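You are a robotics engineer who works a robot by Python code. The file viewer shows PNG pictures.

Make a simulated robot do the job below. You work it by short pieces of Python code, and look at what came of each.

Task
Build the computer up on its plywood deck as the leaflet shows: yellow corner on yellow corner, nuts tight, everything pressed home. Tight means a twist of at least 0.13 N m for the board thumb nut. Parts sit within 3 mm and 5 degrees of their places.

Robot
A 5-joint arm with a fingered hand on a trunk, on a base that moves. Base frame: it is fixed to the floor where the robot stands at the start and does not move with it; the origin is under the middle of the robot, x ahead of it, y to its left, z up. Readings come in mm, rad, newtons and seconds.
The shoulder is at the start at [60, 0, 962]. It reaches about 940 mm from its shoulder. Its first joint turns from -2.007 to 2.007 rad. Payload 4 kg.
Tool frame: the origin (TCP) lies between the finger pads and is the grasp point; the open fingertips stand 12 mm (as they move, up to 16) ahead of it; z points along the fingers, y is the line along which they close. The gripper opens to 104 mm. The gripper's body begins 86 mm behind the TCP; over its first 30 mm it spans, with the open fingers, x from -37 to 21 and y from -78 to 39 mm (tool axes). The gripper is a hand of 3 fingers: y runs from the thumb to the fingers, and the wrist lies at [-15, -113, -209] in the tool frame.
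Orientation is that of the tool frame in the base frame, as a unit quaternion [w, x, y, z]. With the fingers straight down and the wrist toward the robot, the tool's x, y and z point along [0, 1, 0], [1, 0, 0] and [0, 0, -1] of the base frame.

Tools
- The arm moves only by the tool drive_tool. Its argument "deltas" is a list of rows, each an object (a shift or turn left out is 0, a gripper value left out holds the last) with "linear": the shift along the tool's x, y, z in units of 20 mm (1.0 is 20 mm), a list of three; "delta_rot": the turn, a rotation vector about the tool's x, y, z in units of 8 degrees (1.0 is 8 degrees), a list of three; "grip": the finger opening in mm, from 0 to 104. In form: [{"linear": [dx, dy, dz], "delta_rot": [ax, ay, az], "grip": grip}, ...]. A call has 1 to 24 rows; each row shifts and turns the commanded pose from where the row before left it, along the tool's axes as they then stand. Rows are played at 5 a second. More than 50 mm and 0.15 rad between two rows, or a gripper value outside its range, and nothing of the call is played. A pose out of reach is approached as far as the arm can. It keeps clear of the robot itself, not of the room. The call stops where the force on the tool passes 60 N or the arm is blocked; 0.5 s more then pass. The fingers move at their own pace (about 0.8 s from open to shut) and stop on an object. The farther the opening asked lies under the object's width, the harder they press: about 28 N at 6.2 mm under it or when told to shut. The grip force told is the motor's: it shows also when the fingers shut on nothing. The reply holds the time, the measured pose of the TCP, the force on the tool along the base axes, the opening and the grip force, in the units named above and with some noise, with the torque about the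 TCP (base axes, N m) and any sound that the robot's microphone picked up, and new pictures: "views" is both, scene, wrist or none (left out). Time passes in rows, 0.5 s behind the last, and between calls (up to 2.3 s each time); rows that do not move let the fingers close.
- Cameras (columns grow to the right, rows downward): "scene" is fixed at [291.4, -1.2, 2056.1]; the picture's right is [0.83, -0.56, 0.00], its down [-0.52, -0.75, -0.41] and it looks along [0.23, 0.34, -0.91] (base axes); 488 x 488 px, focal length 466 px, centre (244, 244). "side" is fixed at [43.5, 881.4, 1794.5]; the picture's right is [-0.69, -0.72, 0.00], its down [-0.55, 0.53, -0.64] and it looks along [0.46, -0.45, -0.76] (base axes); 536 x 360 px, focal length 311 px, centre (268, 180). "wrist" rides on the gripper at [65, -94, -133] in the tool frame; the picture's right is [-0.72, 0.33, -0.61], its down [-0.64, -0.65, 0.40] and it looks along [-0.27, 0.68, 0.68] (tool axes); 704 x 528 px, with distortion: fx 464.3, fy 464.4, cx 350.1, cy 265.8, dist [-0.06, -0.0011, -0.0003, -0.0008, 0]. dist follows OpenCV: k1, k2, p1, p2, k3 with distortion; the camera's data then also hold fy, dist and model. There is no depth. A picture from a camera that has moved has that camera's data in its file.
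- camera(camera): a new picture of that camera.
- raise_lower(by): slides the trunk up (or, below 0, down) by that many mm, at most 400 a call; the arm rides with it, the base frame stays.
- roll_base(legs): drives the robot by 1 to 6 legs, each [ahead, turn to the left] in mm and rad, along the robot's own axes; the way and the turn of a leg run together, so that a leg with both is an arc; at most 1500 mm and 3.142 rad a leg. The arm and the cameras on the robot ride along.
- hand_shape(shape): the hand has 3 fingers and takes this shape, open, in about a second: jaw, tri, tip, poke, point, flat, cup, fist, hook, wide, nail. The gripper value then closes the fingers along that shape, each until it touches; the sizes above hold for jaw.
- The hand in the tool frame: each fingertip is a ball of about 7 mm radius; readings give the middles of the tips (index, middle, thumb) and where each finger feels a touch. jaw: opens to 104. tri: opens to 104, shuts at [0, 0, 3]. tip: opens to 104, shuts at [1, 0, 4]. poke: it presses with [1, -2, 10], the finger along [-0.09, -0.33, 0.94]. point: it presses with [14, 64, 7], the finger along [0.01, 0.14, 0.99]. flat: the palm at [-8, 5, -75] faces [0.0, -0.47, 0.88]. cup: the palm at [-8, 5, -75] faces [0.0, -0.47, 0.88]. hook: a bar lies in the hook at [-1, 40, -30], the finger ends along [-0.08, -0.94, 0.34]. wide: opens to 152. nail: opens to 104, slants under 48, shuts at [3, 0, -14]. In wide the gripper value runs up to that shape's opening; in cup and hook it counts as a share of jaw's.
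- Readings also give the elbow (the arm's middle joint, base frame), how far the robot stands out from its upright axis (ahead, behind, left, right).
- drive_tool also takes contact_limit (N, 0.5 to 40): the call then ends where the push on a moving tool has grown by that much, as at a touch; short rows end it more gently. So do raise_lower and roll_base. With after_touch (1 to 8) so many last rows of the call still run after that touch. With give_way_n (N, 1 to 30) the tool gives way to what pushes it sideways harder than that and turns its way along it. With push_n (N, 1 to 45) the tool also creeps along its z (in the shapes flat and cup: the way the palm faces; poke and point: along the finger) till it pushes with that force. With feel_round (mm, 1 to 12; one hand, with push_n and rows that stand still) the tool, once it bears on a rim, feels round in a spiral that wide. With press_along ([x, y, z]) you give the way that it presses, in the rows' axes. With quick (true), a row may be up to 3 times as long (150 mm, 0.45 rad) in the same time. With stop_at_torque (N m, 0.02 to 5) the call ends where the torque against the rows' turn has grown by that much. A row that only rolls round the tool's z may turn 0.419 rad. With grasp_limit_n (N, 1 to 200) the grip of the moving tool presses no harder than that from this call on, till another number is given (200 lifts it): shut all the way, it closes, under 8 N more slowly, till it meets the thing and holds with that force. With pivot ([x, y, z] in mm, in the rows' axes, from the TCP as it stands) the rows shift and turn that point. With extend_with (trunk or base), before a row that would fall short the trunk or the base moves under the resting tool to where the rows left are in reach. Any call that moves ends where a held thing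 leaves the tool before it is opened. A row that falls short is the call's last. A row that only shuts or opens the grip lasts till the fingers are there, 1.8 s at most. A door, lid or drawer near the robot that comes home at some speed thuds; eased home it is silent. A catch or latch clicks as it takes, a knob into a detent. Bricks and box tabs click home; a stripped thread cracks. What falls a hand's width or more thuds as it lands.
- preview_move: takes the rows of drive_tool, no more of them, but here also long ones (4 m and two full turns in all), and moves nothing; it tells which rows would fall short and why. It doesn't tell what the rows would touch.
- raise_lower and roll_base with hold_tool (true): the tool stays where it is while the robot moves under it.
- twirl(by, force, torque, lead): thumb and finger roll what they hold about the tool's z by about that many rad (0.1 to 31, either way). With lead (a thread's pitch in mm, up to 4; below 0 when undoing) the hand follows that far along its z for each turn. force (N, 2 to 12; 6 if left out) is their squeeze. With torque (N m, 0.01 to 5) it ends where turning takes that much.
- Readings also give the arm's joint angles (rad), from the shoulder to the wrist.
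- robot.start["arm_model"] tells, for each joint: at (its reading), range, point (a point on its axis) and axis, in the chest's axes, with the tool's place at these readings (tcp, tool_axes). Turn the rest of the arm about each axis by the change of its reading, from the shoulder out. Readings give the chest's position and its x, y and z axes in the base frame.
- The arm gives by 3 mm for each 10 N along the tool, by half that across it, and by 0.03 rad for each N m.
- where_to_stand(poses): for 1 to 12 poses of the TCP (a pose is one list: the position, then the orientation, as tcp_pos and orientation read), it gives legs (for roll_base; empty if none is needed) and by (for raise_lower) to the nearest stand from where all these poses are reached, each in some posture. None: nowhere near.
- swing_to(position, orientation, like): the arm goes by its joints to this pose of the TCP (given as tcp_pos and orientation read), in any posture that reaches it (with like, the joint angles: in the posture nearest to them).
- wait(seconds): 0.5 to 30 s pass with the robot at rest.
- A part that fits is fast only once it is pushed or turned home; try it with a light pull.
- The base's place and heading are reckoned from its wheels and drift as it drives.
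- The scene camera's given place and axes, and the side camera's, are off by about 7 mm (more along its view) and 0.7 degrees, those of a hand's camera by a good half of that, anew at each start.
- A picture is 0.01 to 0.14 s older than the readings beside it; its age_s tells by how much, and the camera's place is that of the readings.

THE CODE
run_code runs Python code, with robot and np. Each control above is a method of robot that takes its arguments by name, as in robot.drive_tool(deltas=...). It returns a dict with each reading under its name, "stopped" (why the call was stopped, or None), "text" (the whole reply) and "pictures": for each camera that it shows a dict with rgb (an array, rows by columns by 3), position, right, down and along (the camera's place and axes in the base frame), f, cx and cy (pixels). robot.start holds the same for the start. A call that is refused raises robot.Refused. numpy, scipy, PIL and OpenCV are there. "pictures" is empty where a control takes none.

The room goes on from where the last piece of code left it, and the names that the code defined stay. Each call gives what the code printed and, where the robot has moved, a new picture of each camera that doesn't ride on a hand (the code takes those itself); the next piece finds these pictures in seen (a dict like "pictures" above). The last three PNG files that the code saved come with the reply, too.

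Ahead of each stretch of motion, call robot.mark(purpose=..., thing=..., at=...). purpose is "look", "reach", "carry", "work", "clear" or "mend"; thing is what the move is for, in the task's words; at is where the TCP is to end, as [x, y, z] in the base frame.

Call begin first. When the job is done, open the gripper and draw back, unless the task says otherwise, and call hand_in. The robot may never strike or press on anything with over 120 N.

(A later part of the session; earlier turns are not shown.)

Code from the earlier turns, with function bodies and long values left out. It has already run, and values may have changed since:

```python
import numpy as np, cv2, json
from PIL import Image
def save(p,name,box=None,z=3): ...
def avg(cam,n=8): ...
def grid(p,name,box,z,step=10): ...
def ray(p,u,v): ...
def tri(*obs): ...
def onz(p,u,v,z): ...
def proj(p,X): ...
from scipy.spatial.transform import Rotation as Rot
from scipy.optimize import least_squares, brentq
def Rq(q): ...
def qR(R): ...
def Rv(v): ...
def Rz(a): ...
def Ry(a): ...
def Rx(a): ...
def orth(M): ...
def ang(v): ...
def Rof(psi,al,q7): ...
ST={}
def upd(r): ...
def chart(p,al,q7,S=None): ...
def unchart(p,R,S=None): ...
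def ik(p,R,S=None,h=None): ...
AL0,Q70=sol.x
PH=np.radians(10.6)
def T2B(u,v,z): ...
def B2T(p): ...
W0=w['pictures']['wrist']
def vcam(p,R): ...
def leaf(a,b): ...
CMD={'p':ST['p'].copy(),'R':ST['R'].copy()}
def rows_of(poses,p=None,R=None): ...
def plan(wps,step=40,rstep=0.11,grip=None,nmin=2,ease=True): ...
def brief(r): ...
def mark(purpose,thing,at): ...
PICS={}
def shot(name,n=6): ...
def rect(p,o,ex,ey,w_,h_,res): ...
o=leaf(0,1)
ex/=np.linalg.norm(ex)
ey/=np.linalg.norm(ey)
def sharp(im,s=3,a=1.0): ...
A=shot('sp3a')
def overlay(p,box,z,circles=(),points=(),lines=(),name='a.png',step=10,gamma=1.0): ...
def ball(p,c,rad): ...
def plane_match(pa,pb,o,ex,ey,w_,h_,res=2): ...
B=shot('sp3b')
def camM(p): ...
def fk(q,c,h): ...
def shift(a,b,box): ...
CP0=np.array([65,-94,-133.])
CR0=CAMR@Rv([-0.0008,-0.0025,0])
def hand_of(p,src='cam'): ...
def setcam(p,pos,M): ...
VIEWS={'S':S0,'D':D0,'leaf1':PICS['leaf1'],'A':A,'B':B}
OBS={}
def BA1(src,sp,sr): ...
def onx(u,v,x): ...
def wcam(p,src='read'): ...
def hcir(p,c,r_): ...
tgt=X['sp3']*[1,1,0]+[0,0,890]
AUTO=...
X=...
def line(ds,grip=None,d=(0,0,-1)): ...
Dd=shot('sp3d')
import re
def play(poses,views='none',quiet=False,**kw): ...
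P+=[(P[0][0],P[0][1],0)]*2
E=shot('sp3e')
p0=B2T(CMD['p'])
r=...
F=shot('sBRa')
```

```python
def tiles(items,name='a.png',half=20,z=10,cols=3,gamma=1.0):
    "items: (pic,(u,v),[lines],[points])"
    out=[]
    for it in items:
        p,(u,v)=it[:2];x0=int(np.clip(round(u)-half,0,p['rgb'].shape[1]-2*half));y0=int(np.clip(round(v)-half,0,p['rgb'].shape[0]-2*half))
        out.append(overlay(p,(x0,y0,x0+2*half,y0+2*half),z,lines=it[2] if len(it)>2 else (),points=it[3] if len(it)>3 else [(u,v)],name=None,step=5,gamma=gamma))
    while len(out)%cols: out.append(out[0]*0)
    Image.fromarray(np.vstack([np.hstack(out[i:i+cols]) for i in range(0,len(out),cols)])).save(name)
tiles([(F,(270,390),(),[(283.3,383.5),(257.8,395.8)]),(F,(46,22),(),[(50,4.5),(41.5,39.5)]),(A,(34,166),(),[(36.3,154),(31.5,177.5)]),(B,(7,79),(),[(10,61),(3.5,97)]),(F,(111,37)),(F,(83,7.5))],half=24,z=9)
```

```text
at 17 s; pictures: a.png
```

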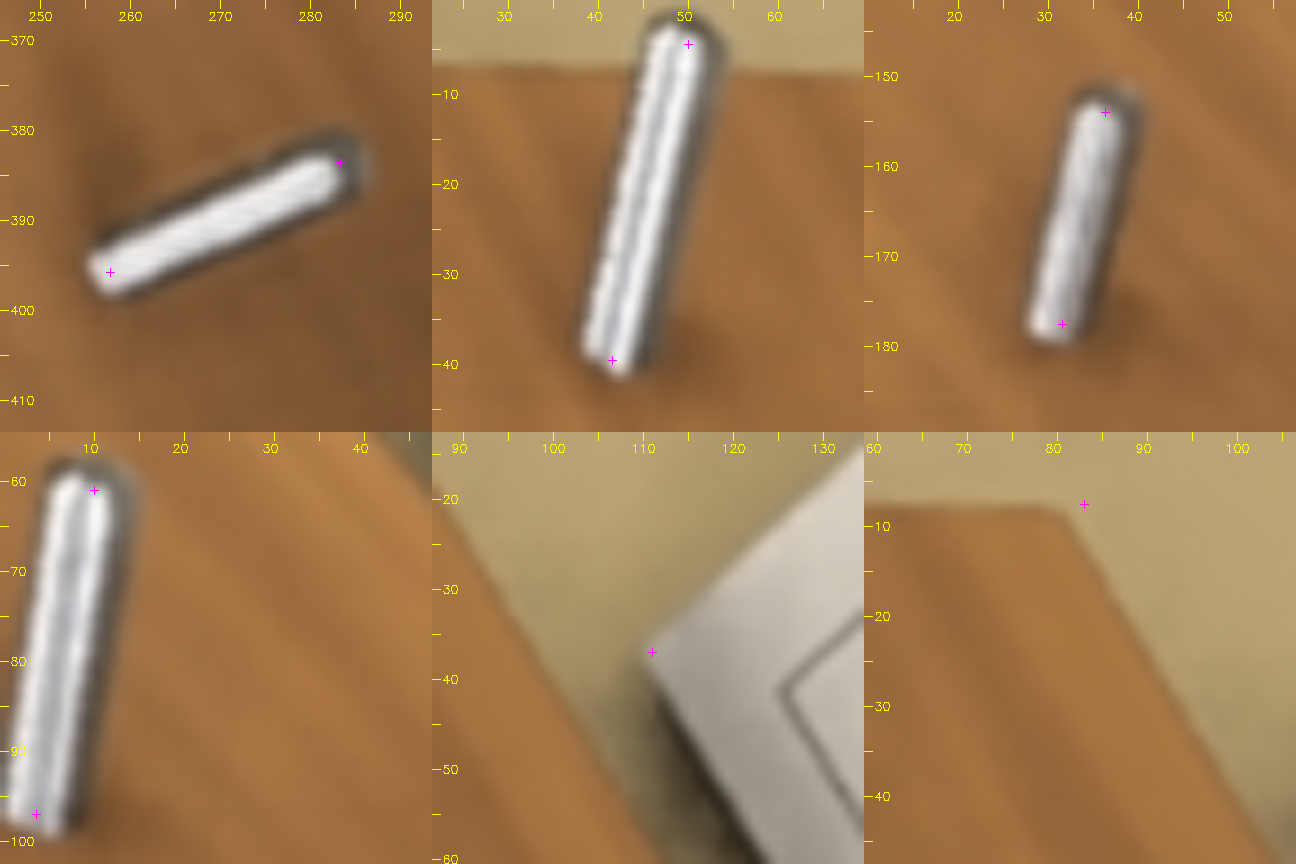

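```python
def hand(p,usecmd=True):
    "fused estimate of the hand's pose for a picture"
    pc,Rc=hand_of(p,'cam');R=orth(Rc+p['tR']);pc=np.array(p['position'])-R@CP0
    ps=[pc,p['tp']]+([p['cp']] if usecmd and np.linalg.norm(p['cp']-(pc+p['tp'])/2)<3 else [])
    return np.mean(ps,0),R
def undist(p,uv):
    uv=np.atleast_2d(np.array(uv,float));K=np.array([[p['f'],0,p['cx']],[0,p.get('fy',p['f']),p['cy']],[0,0,1.]])
    return cv2.undistortPoints(uv[:,None,:].copy(),K,np.array(p['dist'],float) if 'dist' in p else None)[:,0]
VIEWS.update(Dd=Dd,F=F)
OBS['sp3']['Dd']=(338.4,362.8)
OBS['sBRtop']=dict(A=(36.3,154.3),B=(9.5,61.5),F=(282.3,384.0))
OBS['sBRbot']=dict(A=(31.8,176.8),B=(4,96),F=(259,395))
OBS['sBLtop']=dict(F=(49.7,4.8));OBS['sBLbot']=dict(F=(42.5,38))
OBS['leafBL']['F']=(110.5,37.3)
for a,b in [('leaf1','F'),('A','F'),('B','F'),('C','Dd'),('B','Dd')]:
    ua,ub=plane_match(VIEWS[a],VIEWS[b],o-20*ex,ex,ey,470,320);i=np.random.default_rng(0).permutation(len(ua))[:50];print(a,b,len(ua))
    AUTO+= [{a:tuple(ua[j]),b:tuple(ub[j])} for j in i]
TIPOBS=[((8.7,17.6,4),(333,317)),((-8.6,17.6,4),(364.5,342.3)),((8.6,21.6,4.2),(337.5,309.5)),((-8.6,21.7,4.3),(367.2,334.7))]
XI=dict(X);XI['sBRbot']=X['sBRtop']-[0,0,22];XI['sBLtop']=X['sBL']+[0,0,11];XI['sBLbot']=X['sBL']-[0,0,11]
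def extra(P):
    return np.r_[(P['sp3'][2]-872)/0.8,(P['sBRtop']-P['sBRbot'])[:2]/0.1,(P['sBLtop']-P['sBLbot'])[:2]/0.1,(P['sBLtop']-P['sBRtop'])[2]/0.1,(P['sBLbot']-P['sBRbot'])[2]/0.1,(P['sBL']-P['sBLtop'])[:2]/0.5,
      (P['sp1'][2]-872)/1,(P['sp4'][2]-872)/1,[(P[k][2]-860)/1.5 for k in('tabFL','tabFR','tabBL')],[(P[k][2]-P['hFL'][2])/0.3 for k in('hFR','hBL','hBR')],[(P[k][2]-P['nut1'][2])/0.2 for k in('nut2','nut3','nut4')]]
def BA2(sp=0.5,sr=1.0,init=None):
    wv=[k for k in VIEWS if k not in('S','D')];names=list(OBS);X0=np.array([XI[k] for k in names]);H={k:hand(VIEWS[k]) for k in wv}
    ob={v:([j for j,k in enumerate(names) if v in OBS[k]],undist(VIEWS[v],[OBS[k][v] for k in names if v in OBS[k]])) for v in VIEWS if any(v in OBS[k] for k in names)}
    grp={}
    for a in AUTO: grp.setdefault(tuple(a),[]).append(list(a.values()))
    grp={k:(undist(W0,np.array(v)[:,0]),undist(W0,np.array(v)[:,1])) for k,v in grp.items()}
    tp=np.array([t[0] for t in TIPOBS]);tu=undist(W0,[t[1] for t in TIPOBS]);n0=21+6*len(wv)
    def cams(x):
        C={k:(VIEWS[k]['position']+x[6*i:6*i+3],camM(VIEWS[k])@Rv(x[6*i+3:6*i+6]/1000)) for i,k in enumerate('SD')};mr=CR0@Rv(x[15:18]/1000)
        for i,k in enumerate(wv):
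            p,R=H[k];d=x[21+6*i:27+6*i];R=Rv(d[3:]/1000)@R;C[k]=(p+d[:3]+R@(CP0+x[12:15]),R@mr)
        return C
    def pr(c,Y): Y=(Y-c[0])@c[1];return Y[:,:2]/Y[:,2:]
    def f(x,det=False):
        C=cams(x);Xx=X0+x[n0:].reshape(-1,3);r=[x[0:3]/7,x[3:6]/9,x[6:9]/7,x[9:12]/9,x[12:15]/3,x[15:18]/5]
        d=x[21:n0].reshape(-1,6);r+=[(d[:,:3]/sp).ravel(),(d[:,3:]/sr).ravel(),extra(dict(zip(names,Xx)))]
        rt=(pr((CP0+x[12:15],CR0@Rv(x[15:18]/1000)),tp)-tu).ravel()*464
        rm={v:(pr(C[v],Xx[j])-uv)*VIEWS[v]['f'] for v,(j,uv) in ob.items()}
        n=Rz(PH+x[19]/1000)@Rv([0,x[18]/1000,0])@np.array([-0.864,0,0.504]);c=leaf(.5,.5)+n*x[20];ra=[]
        for (a,b),(ua,ub) in grp.items():
            dd=np.c_[ua,np.ones(len(ua))]@C[a][1].T;Y=C[a][0]+dd*(((c-C[a][0])@n)/(dd@n))[:,None];ra.append(((pr(C[b],Y)-ub)*464).ravel())
        if det: return C,Xx,rm,np.hstack(ra),rt
        return np.hstack(r+[rt/1.5]+[v.ravel()/0.5 for v in rm.values()]+[np.hstack(ra)/0.4])
    s=least_squares(f,np.zeros(n0+X0.size),loss='soft_l1',x_scale='jac');C,Xx,rm,ra,rt=f(s.x,True);sd=np.sqrt(np.diag(np.linalg.inv(s.jac.T@s.jac)))
    print('cost',round(s.cost,1),'man',{v:round(float(e.std()),2) for v,e in rm.items()},'auto',ra.std().round(2),'tips',rt);print(' S',s.x[:6],'D',s.x[6:12],'mount',s.x[12:18],'+-',sd[12:18],'leaf',s.x[18:21])
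    for k,d in zip(wv,s.x[21:n0].reshape(-1,6)): print('  ',k,d)
    return {k:setcam(VIEWS[k],*c) for k,c in C.items()},dict(zip(names,Xx)),s
C,X,s_=BA2()
MP=CP0+s_.x[12:15];MR=CR0@Rv(s_.x[15:18]/1000);TC=setcam(W0,MP,MR)
for k in X: print(k,B2T(X[k]),end='; ')
def wcam(p,**kw):
    hp,hR=hand(p,**kw);return setcam(p,hp+hR@MP,hR@MR)
print()
print('stud in tool',(X['sBRtop']-(C['F']['position']-camM(C['F'])@MR.T@MP))@(camM(C['F'])@MR.T))
print('spacer in tool',onz(TC,345,356.5,0),onz(TC,343.2,357.5,0))
```

```text
leaf1 F 262
A F 139
B F 99
C Dd 128
B Dd 121
cost 235.9 man {'S': 0.24, 'D': 0.24, 'leaf1': 0.08, 'A': 0.31, 'B': 0.22, 'C': 0.08, 'Dd': 0.03, 'F': 0.21} auto 0.29 tips [ 0.9 -0.5 -0.1 -0.2 -0.3  0.3 -0.3  0.2]
 S [ 2.9 -4.7  5.7 -2.2 12.2 -0.4] D [-3.9  1.8 -4.   0.3  2.   0. ] mount [ 1.8 -0.8 -2.4  2.7 -1.7 -0.2] +- [0.5 0.8 0.6 1.9 1.8 1.7] leaf [ -4.9  -7.6 -25.9]
   leaf1 [ 0.1 -0.  -0.1 -0.3 -0.5  0.2]
   A [ 0.4  0.3 -0.3 -0.1 -0.1 -0.1]
   B [-0.4 -0.3  0.7  0.2  0.1  0.1]
   C [ 0.2  0.4 -0.7 -0.2  0.9  0.2]
   Dd [-0.2 -0.4  0.5  0.6 -0.2  0. ]
   F [-0.1  0.   0.1 -0.1 -0.2 -0.5]
sFL [571.1 496.9 893.3]; sBL [741.8 495.8 891.6]; sFR [571.1 289.7 891.7]; hFL [563.3 796.3 884. ]; hBL [733.6 795.2 884. ]; hBR [732.  587.2 884. ]; hFR [562.  588.4 884. ]; sp1 [786.6 671.3 872.1]; sp4 [ 543.1 -123.5  871.9]; sp3 [744.4 109.5 871.7]; tabFL [520.5 843.9 860.4]; tabFR [ 518.6 -170.2  860.5]; tabBL [981.2 840.5 859.3]; cpu [806.4 605.3 876.4]; knob [882.9 617.2 870.7]; nut4 [ 831.4 -117.3  875.8]; nut3 [831.5 -57.3 875.7]; nut2 [831.7   2.2 875.7]; cool [750.1 -83.9 931. ]; leafTL [ 939.7  508.9 1125.2]; leafTR [ 938.2   90.  1125. ]; leafBL [789.6 508.4 867. ]; leafBR [788.2  91.1 864.9]; pin1 [767.6   2.5 862.8]; nut1 [832.8  61.9 875.8]; sBRtop [740.2 288.1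 902.9]; psuBL [762.6 242.1 923.9]; ramb1 [700.8 105.3 894.1]; ramb2 [699.3 101.  897.7]; sBRbot [740.2 288.  881.5]; sBLtop [741.9 495.8 902.9]; sBLbot [742.  495.8 881.5]; 
stud in tool [ 0.6  0.6 42.8]
spacer in tool [-1.   2.9  0. ] [-0.5  2.   0. ]
at 17 s; pictures: none, as the robot has not moved
```

```python
def place_at(Xw,off):
    "TCP position such that the tool point off lies at Xw, fingers down"
    p=np.array(Xw,float)
    for i in range(3): p=Xw-chart(p,AL0,0)[0]@np.array(off,float)
    return p
def tcir(c,r_):
    t=np.linspace(0,2*np.pi,40);return proj(TC,np.array(c)+r_*np.c_[np.cos(t),np.sin(t),0*t])
off=np.array([-0.8,2.7,12])
tgt=place_at(X['sBRtop']+[0,0,7],off)
r=play(plan([(tgt,AL0,0)],step=15))
G1=shot('sBRb');q=wcam(G1)
overlay(G1,(270,320,370,410),10,lines=[tcir([-1,2.9,0],6.5),tcir([-1,2.9,0],2.25),tcir([-1,2.9,12],6.5),hcir(q,X['sBRtop'],2),hcir(q,X['sBRbot'],2)],gamma=0.8,step=5)
hp,hR=hand(G1);print((X['sBRtop']-hp)@hR)
```

```text
time_s=17.8 | stopped=None | force=[0.1, -0.7, -0.3] | moment=[-0.02, 0.0, -0.03] | finger_gap=3.8 | grip_force=9.9 | tcpT [736.8 287.6 923.5]
   > touch: [[5.1, 6.4, 4.4], [-5.8, 6.1, 4.5], [0.7, -1.8, 3.4]]
   off cmd [-0.6 -0.3  1.6] [-0.001, 0.003, -0.002]
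[-0.9  3.5 19.3]
at 18 s; pictures: scene, side, a.png
```

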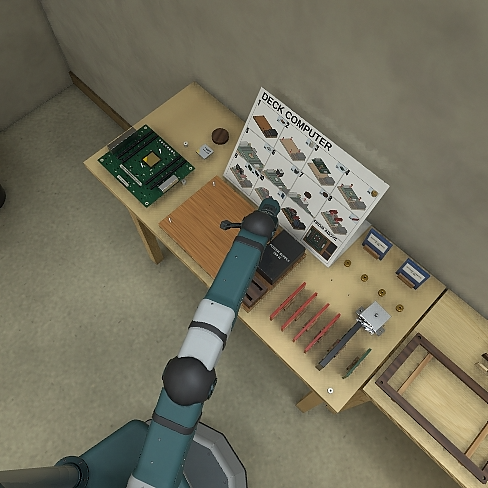

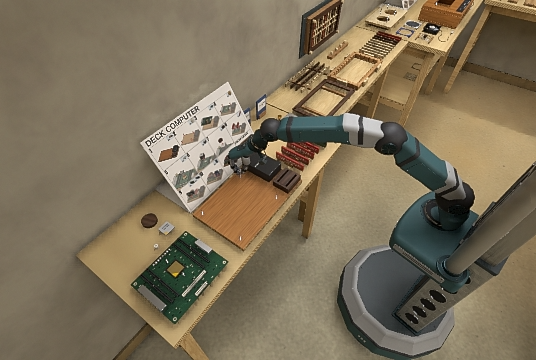

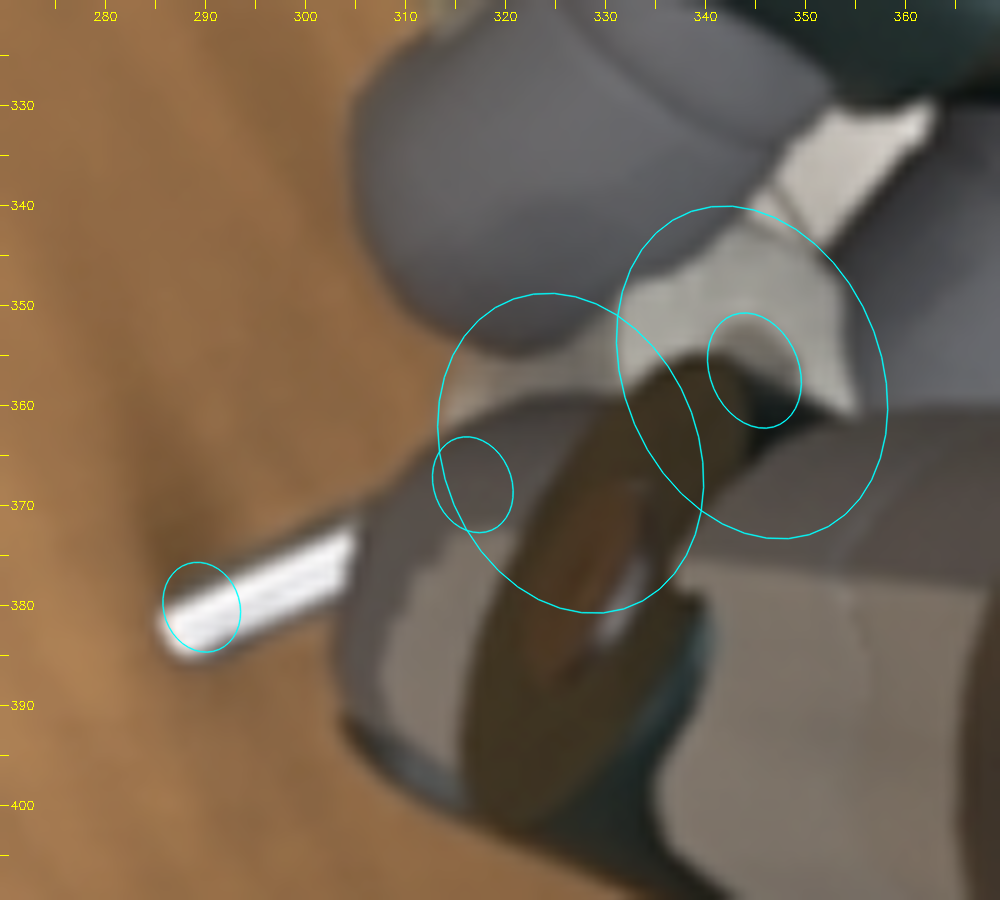

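```python
r=play(line([3,1.5,1.5,1.5,1.5,2,3,4,4,3,1.5,1,1,1,1,1,1]),contact_limit=4)
G2=shot('sBRc');q=wcam(G2)
overlay(G2,(270,320,370,410),8,lines=[tcir([-1,2.9,0],6.5),tcir([-1,2.9,0],2.25),tcir([-1,2.9,12],6.5),hcir(q,X['sBRtop'],2),hcir(q,X['sBRbot'],2)],gamma=0.8,step=5)
print(hand(G2)[0])
```

```text
time_s=21.8 | stopped=stopped in row 17: the force on the tool changed by as much as was asked; the commanded pose now lies on the row's line, as far along as the tool got | force=[0.2, -0.3, 0.3] | moment=[-0.03, -0.02, 0.0] | finger_gap=4.7 | grip_force=9.9 | tcpT [738.8 287.8 894.2]
   > touch: [[5.4, 5.8, 4.4], [-6.0, 6.2, 3.5], [-0.1, -3.3, 3.4]]
   > stopped in row 17: the force on the tool changed by as much as was asked; the commanded pose now lies on the row's line, as far along as the tool got
   off cmd [1.4 0.3 0. ] [-0.001, 0.003, -0.002]
[672.2 418.5 893.5]
at 22 s; pictures: scene, side, a.png
```

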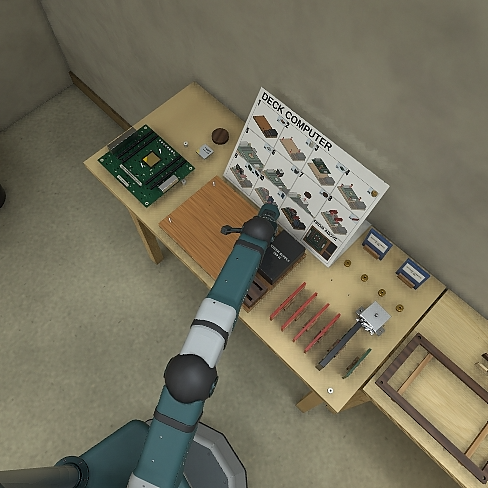

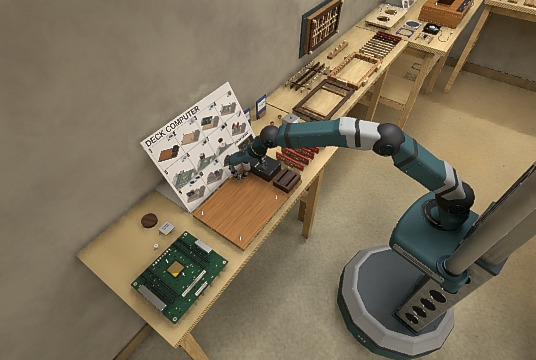

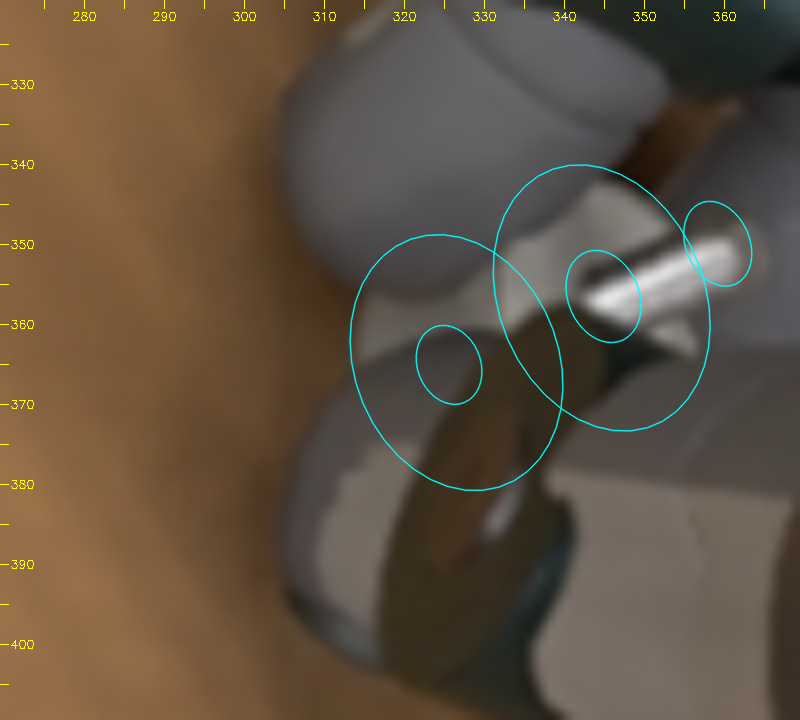

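```python
SC,DC=C['S'],C['D']
for k,a,b in [('netf',(343,377),(327.5,127.5)),('netb',(370,348.3),(310,119.5)),('gpuf',(319,367),(327,135))]: print(k,B2T(tri((SC,*a),(DC,*b))[0]),B2T(onz(SC,*a,920)))
mark('clear','spacer',CMD['p']+[0,0,40])
p0=CMD['p'].copy()
play([(p0,CMD['R'],22)],quiet=True)
mark('reach','spacer',X['sp4'])
t0=B2T(p0)
r=play(plan([(T2B(t0[0],t0[1],930),AL0,0),(T2B(690,240,985),AL0,0),(T2B(570,0,990),AL0,0),(T2B(535,-122,950),AL0,0)],step=45,grip=24))
H1=shot('sp4a');q=wcam(H1);overlay(H1,(0,0,704,528),2,step=20,lines=[hcir(q,X['sp4'],6.5)])
```

```text
netf [ 582.3 -122.9  921.1] [ 577.8 -123.7  920. ]
netb [ 676.2 -126.9  920.6] [ 677.1 -126.9  920. ]
gpuf [556.6 -66.9 932.9] [555.  -67.7 920. ]
time_s=26.5 | stopped=None | force=[1.2, -0.3, 0.0] | moment=[0.0, -0.01, 0.01] | finger_gap=23.1 | grip_force=0.1 | tcpT [ 535.  -122.8  947.9]
   off cmd [ 0.2 -0.8 -2.1] [-0.0, 0.0, -0.003]
at 27 s; pictures: scene, side, a.png
```

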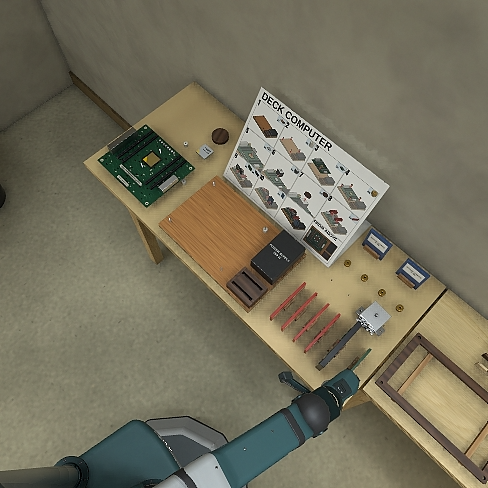

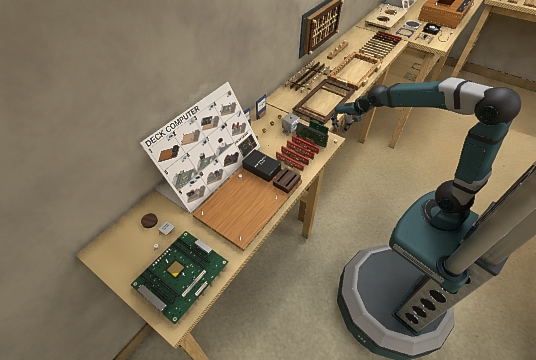

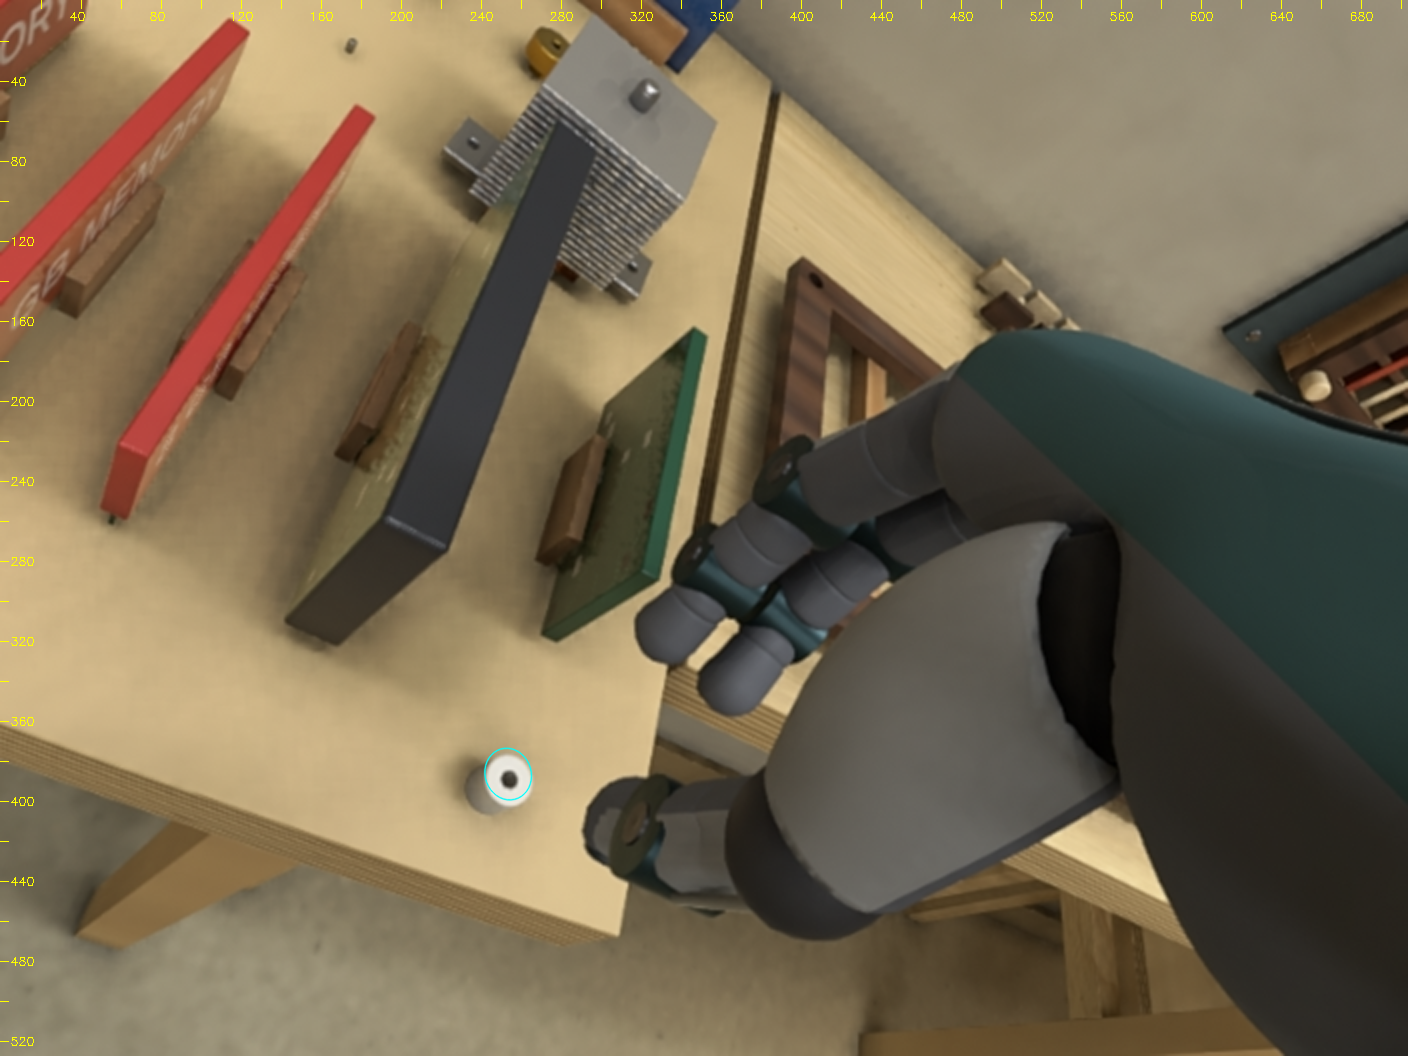

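```python
def top(p,u0,u1,v0,v1,z,res,name=None,step=10,lines=(),gamma=1.0):
    "view from above of the level z; u up, v to the left"
    im=rect(p,T2B(u1,v1,z),T2B(0,-1,0),T2B(-1,0,0),v1-v0,u1-u0,res)
    if gamma!=1: im=(255*(im/255.)**gamma).astype(np.uint8)
    im=im.copy()
    for l in lines:
        l=np.array(l,float);cv2.polylines(im,[np.round(np.c_[(v1-l[:,1])*res,(u1-l[:,0])*res]*16).astype(np.int32)],False,(0,255,255),1,cv2.LINE_AA,4)
    for v in range(int(np.ceil(v0/step))*step,int(v1),step):
        X_=int(round((v1-v)*res));cv2.line(im,(X_,0),(X_,8),(255,255,0),1)
        if v%(2*step)==0: cv2.putText(im,str(v),(X_-12,20),0,0.4,(255,255,0),1)
    for u in range(int(np.ceil(u0/step))*step,int(u1),step):
        Y_=int(round((u1-u)*res));cv2.line(im,(0,Y_),(8,Y_),(255,255,0),1)
        if u%(2*step)==0: cv2.putText(im,str(u),(10,Y_+4),0,0.4,(255,255,0),1)
    if name: Image.fromarray(im).save(name)
    return im
top(SC,530,930,520,860,884,3,'a.png')
print('sp2',B2T(onz(SC,183.5,181,872)),'sp4',B2T(onz(q,254.3,389,872)))
# the leaflet's plan, rectified from a wrist picture
nL=Rz(PH+s_.x[19]/1000)@Rv([0,s_.x[18]/1000,0])@np.array([-0.864,0,0.504]);cL=leaf(.5,.5)+nL*s_.x[20]
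def onleaf(p,u,v):
    o_,d=ray(p,u,v);return o_+d*((cL-o_)@nL)/(d@nL)
exL=np.cross([0,0,1.],nL);exL/=np.linalg.norm(exL);eyL=np.cross(exL,nL)
cc=onleaf(C['C'],346,59.5)
im=sharp(rect(C['C'],cc-3*exL-3*eyL,exL,eyL,100,66,13),4,0.8);Image.fromarray(im).save('b.png')
im=sharp(rect(C['A'],cc-3*exL-3*eyL,exL,eyL,100,66,13),4,0.8);Image.fromarray(im).save('c.png')
```

```text
sp2 [691.  573.3 872. ] sp4 [ 541.9 -124.1  872. ]
at 27 s; pictures: a.png, b.png, c.png
```

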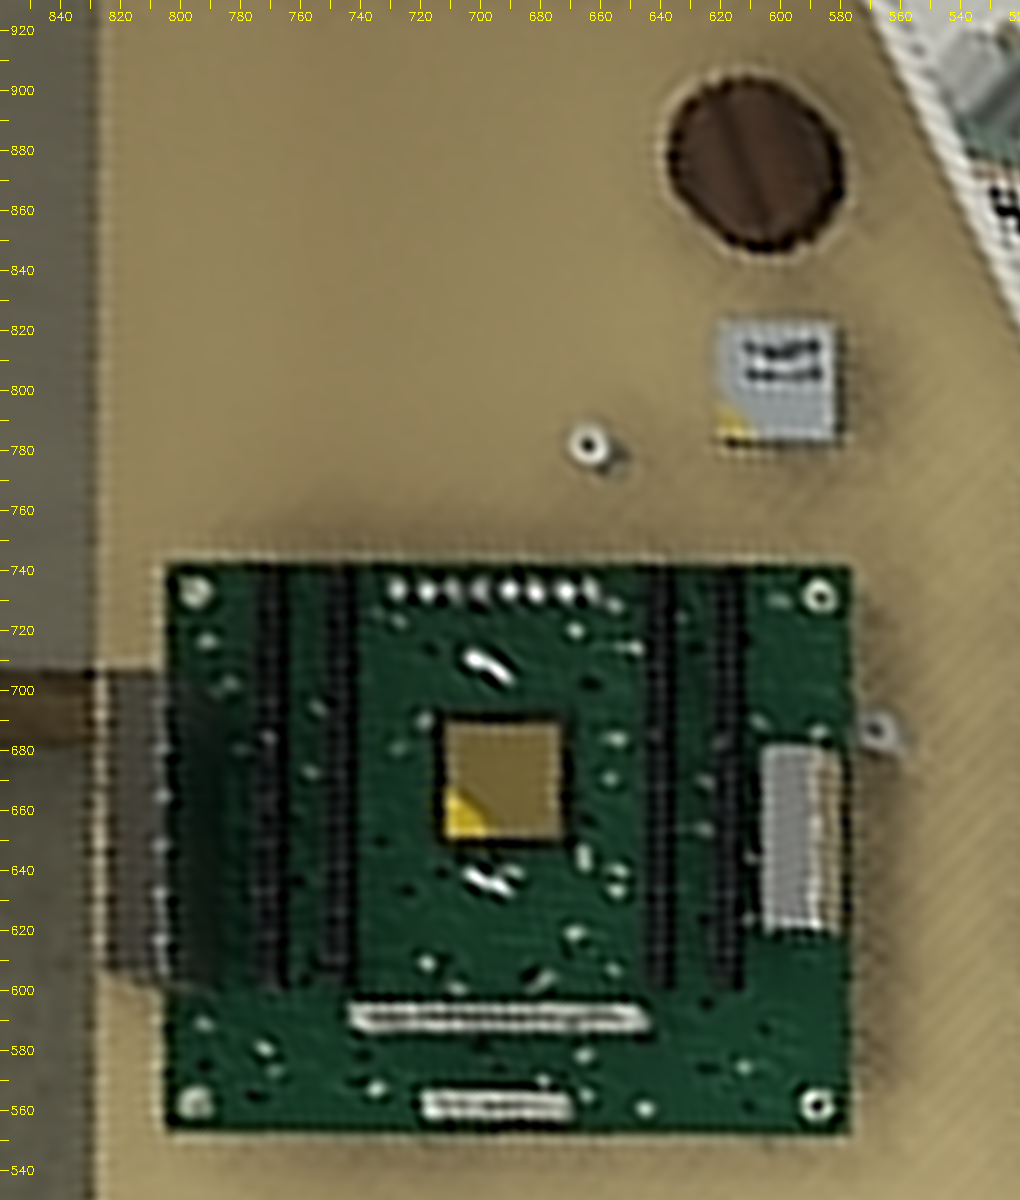

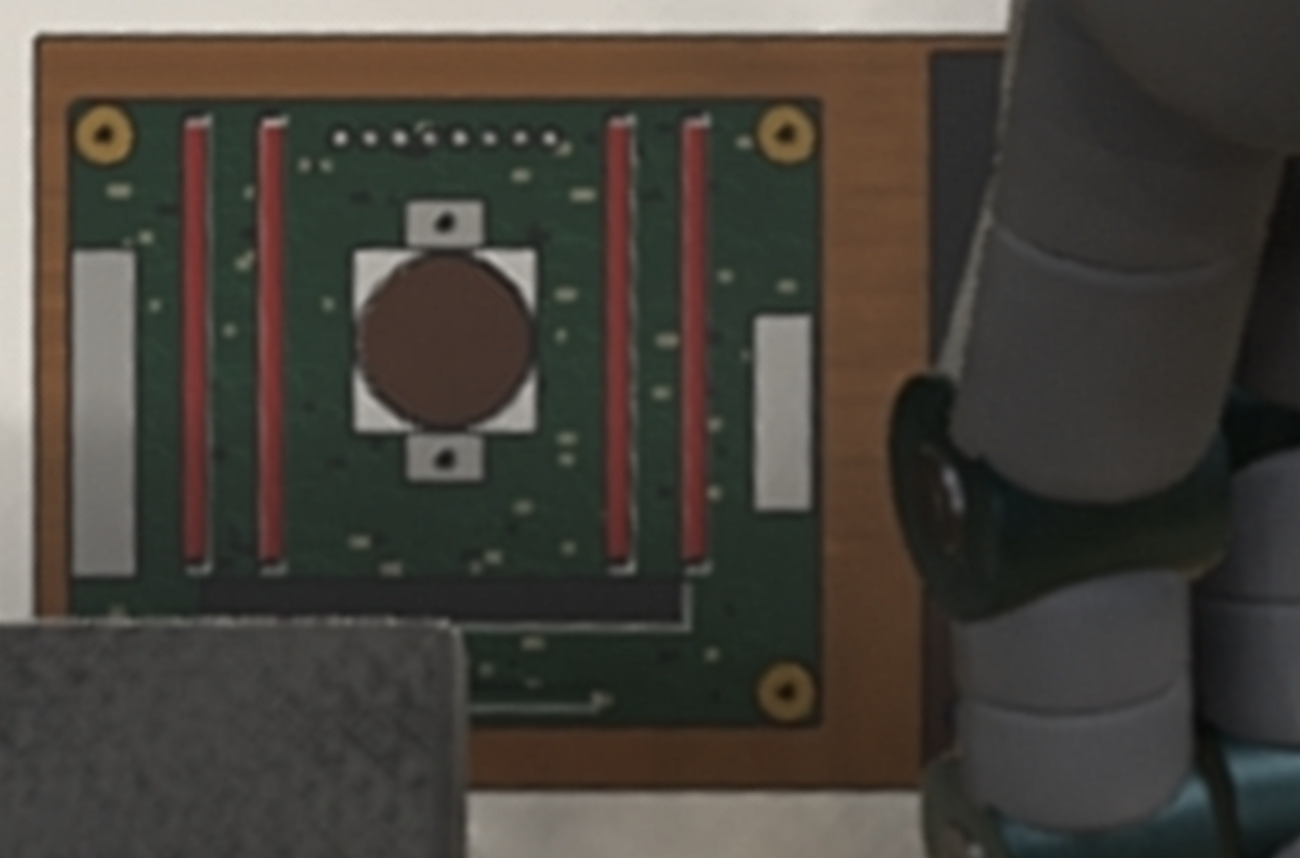

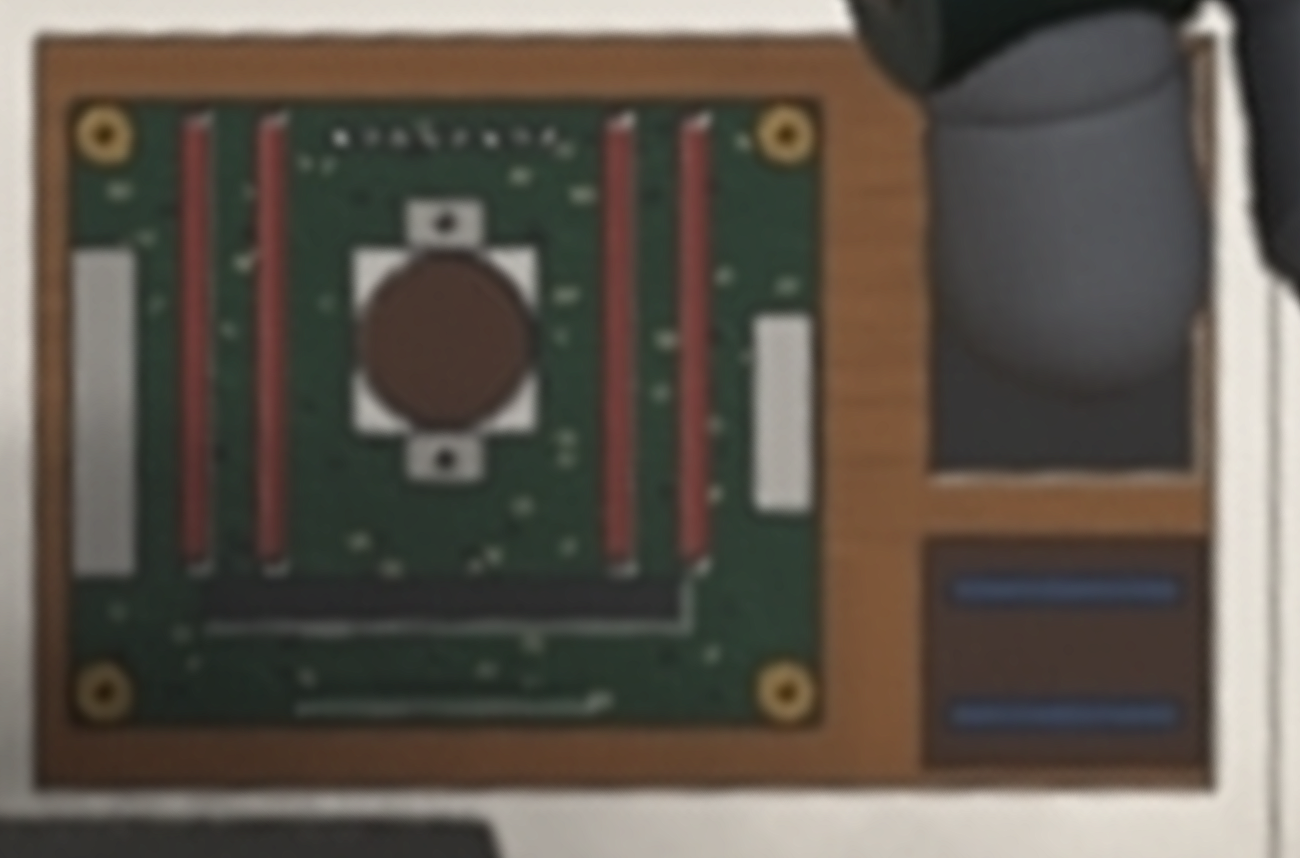

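```python
def base_T():
    c=B2T(ST['c']);return c[0],c[1],np.degrees(ST['h']-PH)
def roll(legs,**kw):
    c0,h0=ST['c'].copy(),ST['h']
    r=upd(robot.roll_base(legs=[[float(a),float(b)] for a,b in legs],**kw))
    brief(r)
    Rr=Rz(ST['h']-h0);CMD['p']=ST['c']+Rr@(CMD['p']-c0);CMD['R']=Rr@CMD['R']
    print('   base',np.round(base_T(),1),'shoulder',B2T(ST['S']),'odo',r['robot x, y, heading'],'stands',r['stands out'],'off cmd',ST['p']-CMD['p'],np.round(Rot.from_matrix(ST['R']@CMD['R'].T).as_rotvec(),3).tolist())
    return r
mark('reach','spacer',X['sp1'])
play(plan([(T2B(560,-122,1000),AL0,0)],step=30),quiet=True)
r=roll([[0,0.85],[242,0.35]])
J=shot('st1');overlay(J,(0,0,704,528),2,step=20)
```

```text
time_s=31.3 | stopped=None | force=[0.9, -0.4, 0.3] | moment=[0.01, 0.0, 0.01] | finger_gap=23.1 | grip_force=0.1 | tcpT [487.1 652.9 997.9]
   base [163.1 178.6  57.6] shoulder [195.3 229.3 962.2] odo [130.6, 207.2, 1.187] stands [630.0, 286.0, 326.0, 326.0] off cmd [ 1.8 -0.3 -2.5] [-0.0, -0.0, -0.0]
at 31 s; pictures: scene, side, a.png
```

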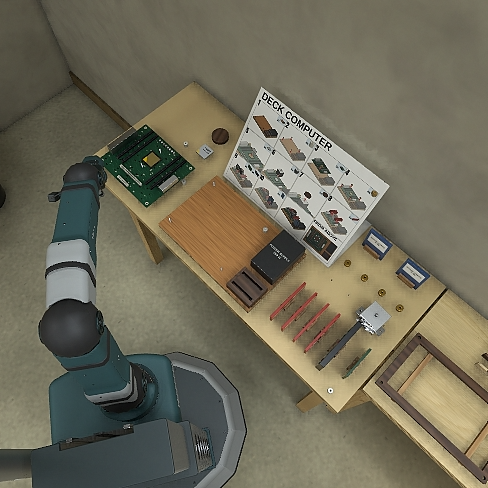

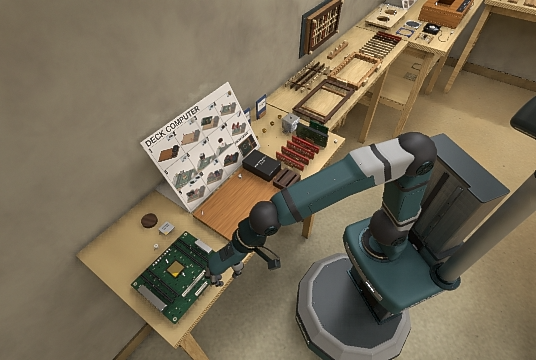

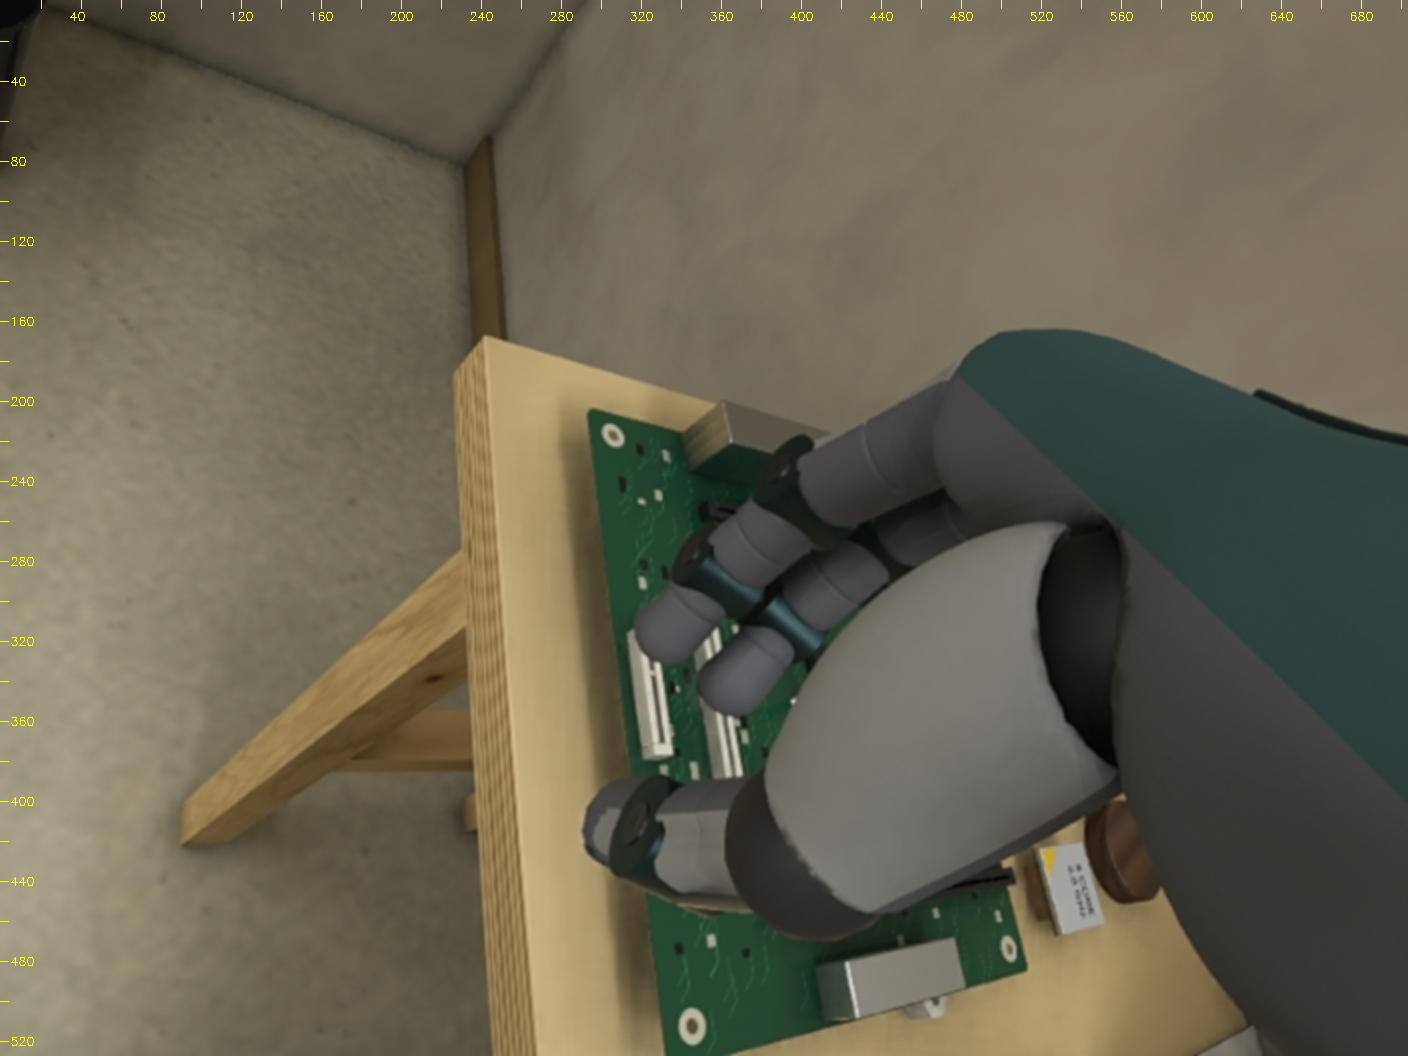

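```python
LOC={'R':np.eye(3),'t':np.zeros(3)}   # world -> odometry frame
def w2o(Xw): return np.array(Xw,float)@LOC['R'].T+LOC['t']
def o2w(Xo): return (np.array(Xo,float)-LOC['t'])@LOC['R']
def TT(u,v,z): return w2o(T2B(u,v,z))
def toT(Xo): return B2T(o2w(Xo))
def wworld(p):
    q=wcam(p);R,t=p.get('LOC',(LOC['R'],LOC['t']));return setcam(p,(q['position']-t)@R,R.T@camM(q))
def localize(obs,sig=(12,12,25)):
    "obs: (pic, world point, (u,v))"
    c=ST['c']*[1,1,0];R1,t1=LOC['R'].copy(),LOC['t'].copy();Q={id(p):wcam(p) for p,_,_ in obs}
    def tf(x): Rr=Rz(x[2]/1000);return Rr@R1,Rr@(t1-c)+c+[x[0],x[1],0]
    def f(x):
        R,t=tf(x);return np.r_[np.hstack([(proj(Q[id(p)],R@Xw+t)-uv)/1.0 for p,Xw,uv in obs]),x/np.array(sig)]
    s=least_squares(f,np.zeros(3));LOC['R'],LOC['t']=tf(s.x)
    for p,_,_ in obs: p['LOC']=(LOC['R'].copy(),LOC['t'].copy())
    print('localize',s.x,'res px',s.fun[:-3],'shoulderT',toT(ST['S']),'dyaw deg',round(np.degrees(np.arctan2(LOC['R'][1,0],LOC['R'][0,0])),2))
for p in PICS.values():
    if p is not J: p['LOC']=(np.eye(3),np.zeros(3))
localize([(J,X['hFL'],(306,217)),(J,X['hFR'],(345.3,512.3)),(J,X['hBR'],(503.8,473.5))])
r=play(plan([(TT(700,668,975),AL0,0),(TT(785,671,940),AL0,0)],step=45,grip=24))
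K1=shot('sp1a');q=wworld(K1);overlay(K1,(0,0,704,528),2,step=20,lines=[hcir(q,X['sp1'],6.5)])
```

```text
localize [ 0.6  3.7 -2. ] res px [-0.2 -1.6  0.1  0.6  1.2  0.3] shoulderT [194.  225.8 962.2] dyaw deg -0.11
time_s=33.6 | stopped=None | force=[0.5, 0.3, 0.5] | moment=[0.03, 0.02, 0.02] | finger_gap=23.1 | grip_force=0.0 | tcpT [788.7 674.7 938.8]
   off cmd [ 1.2  1.6 -1.2] [0.006, -0.002, -0.006]
at 34 s; pictures: scene, side, a.png
```

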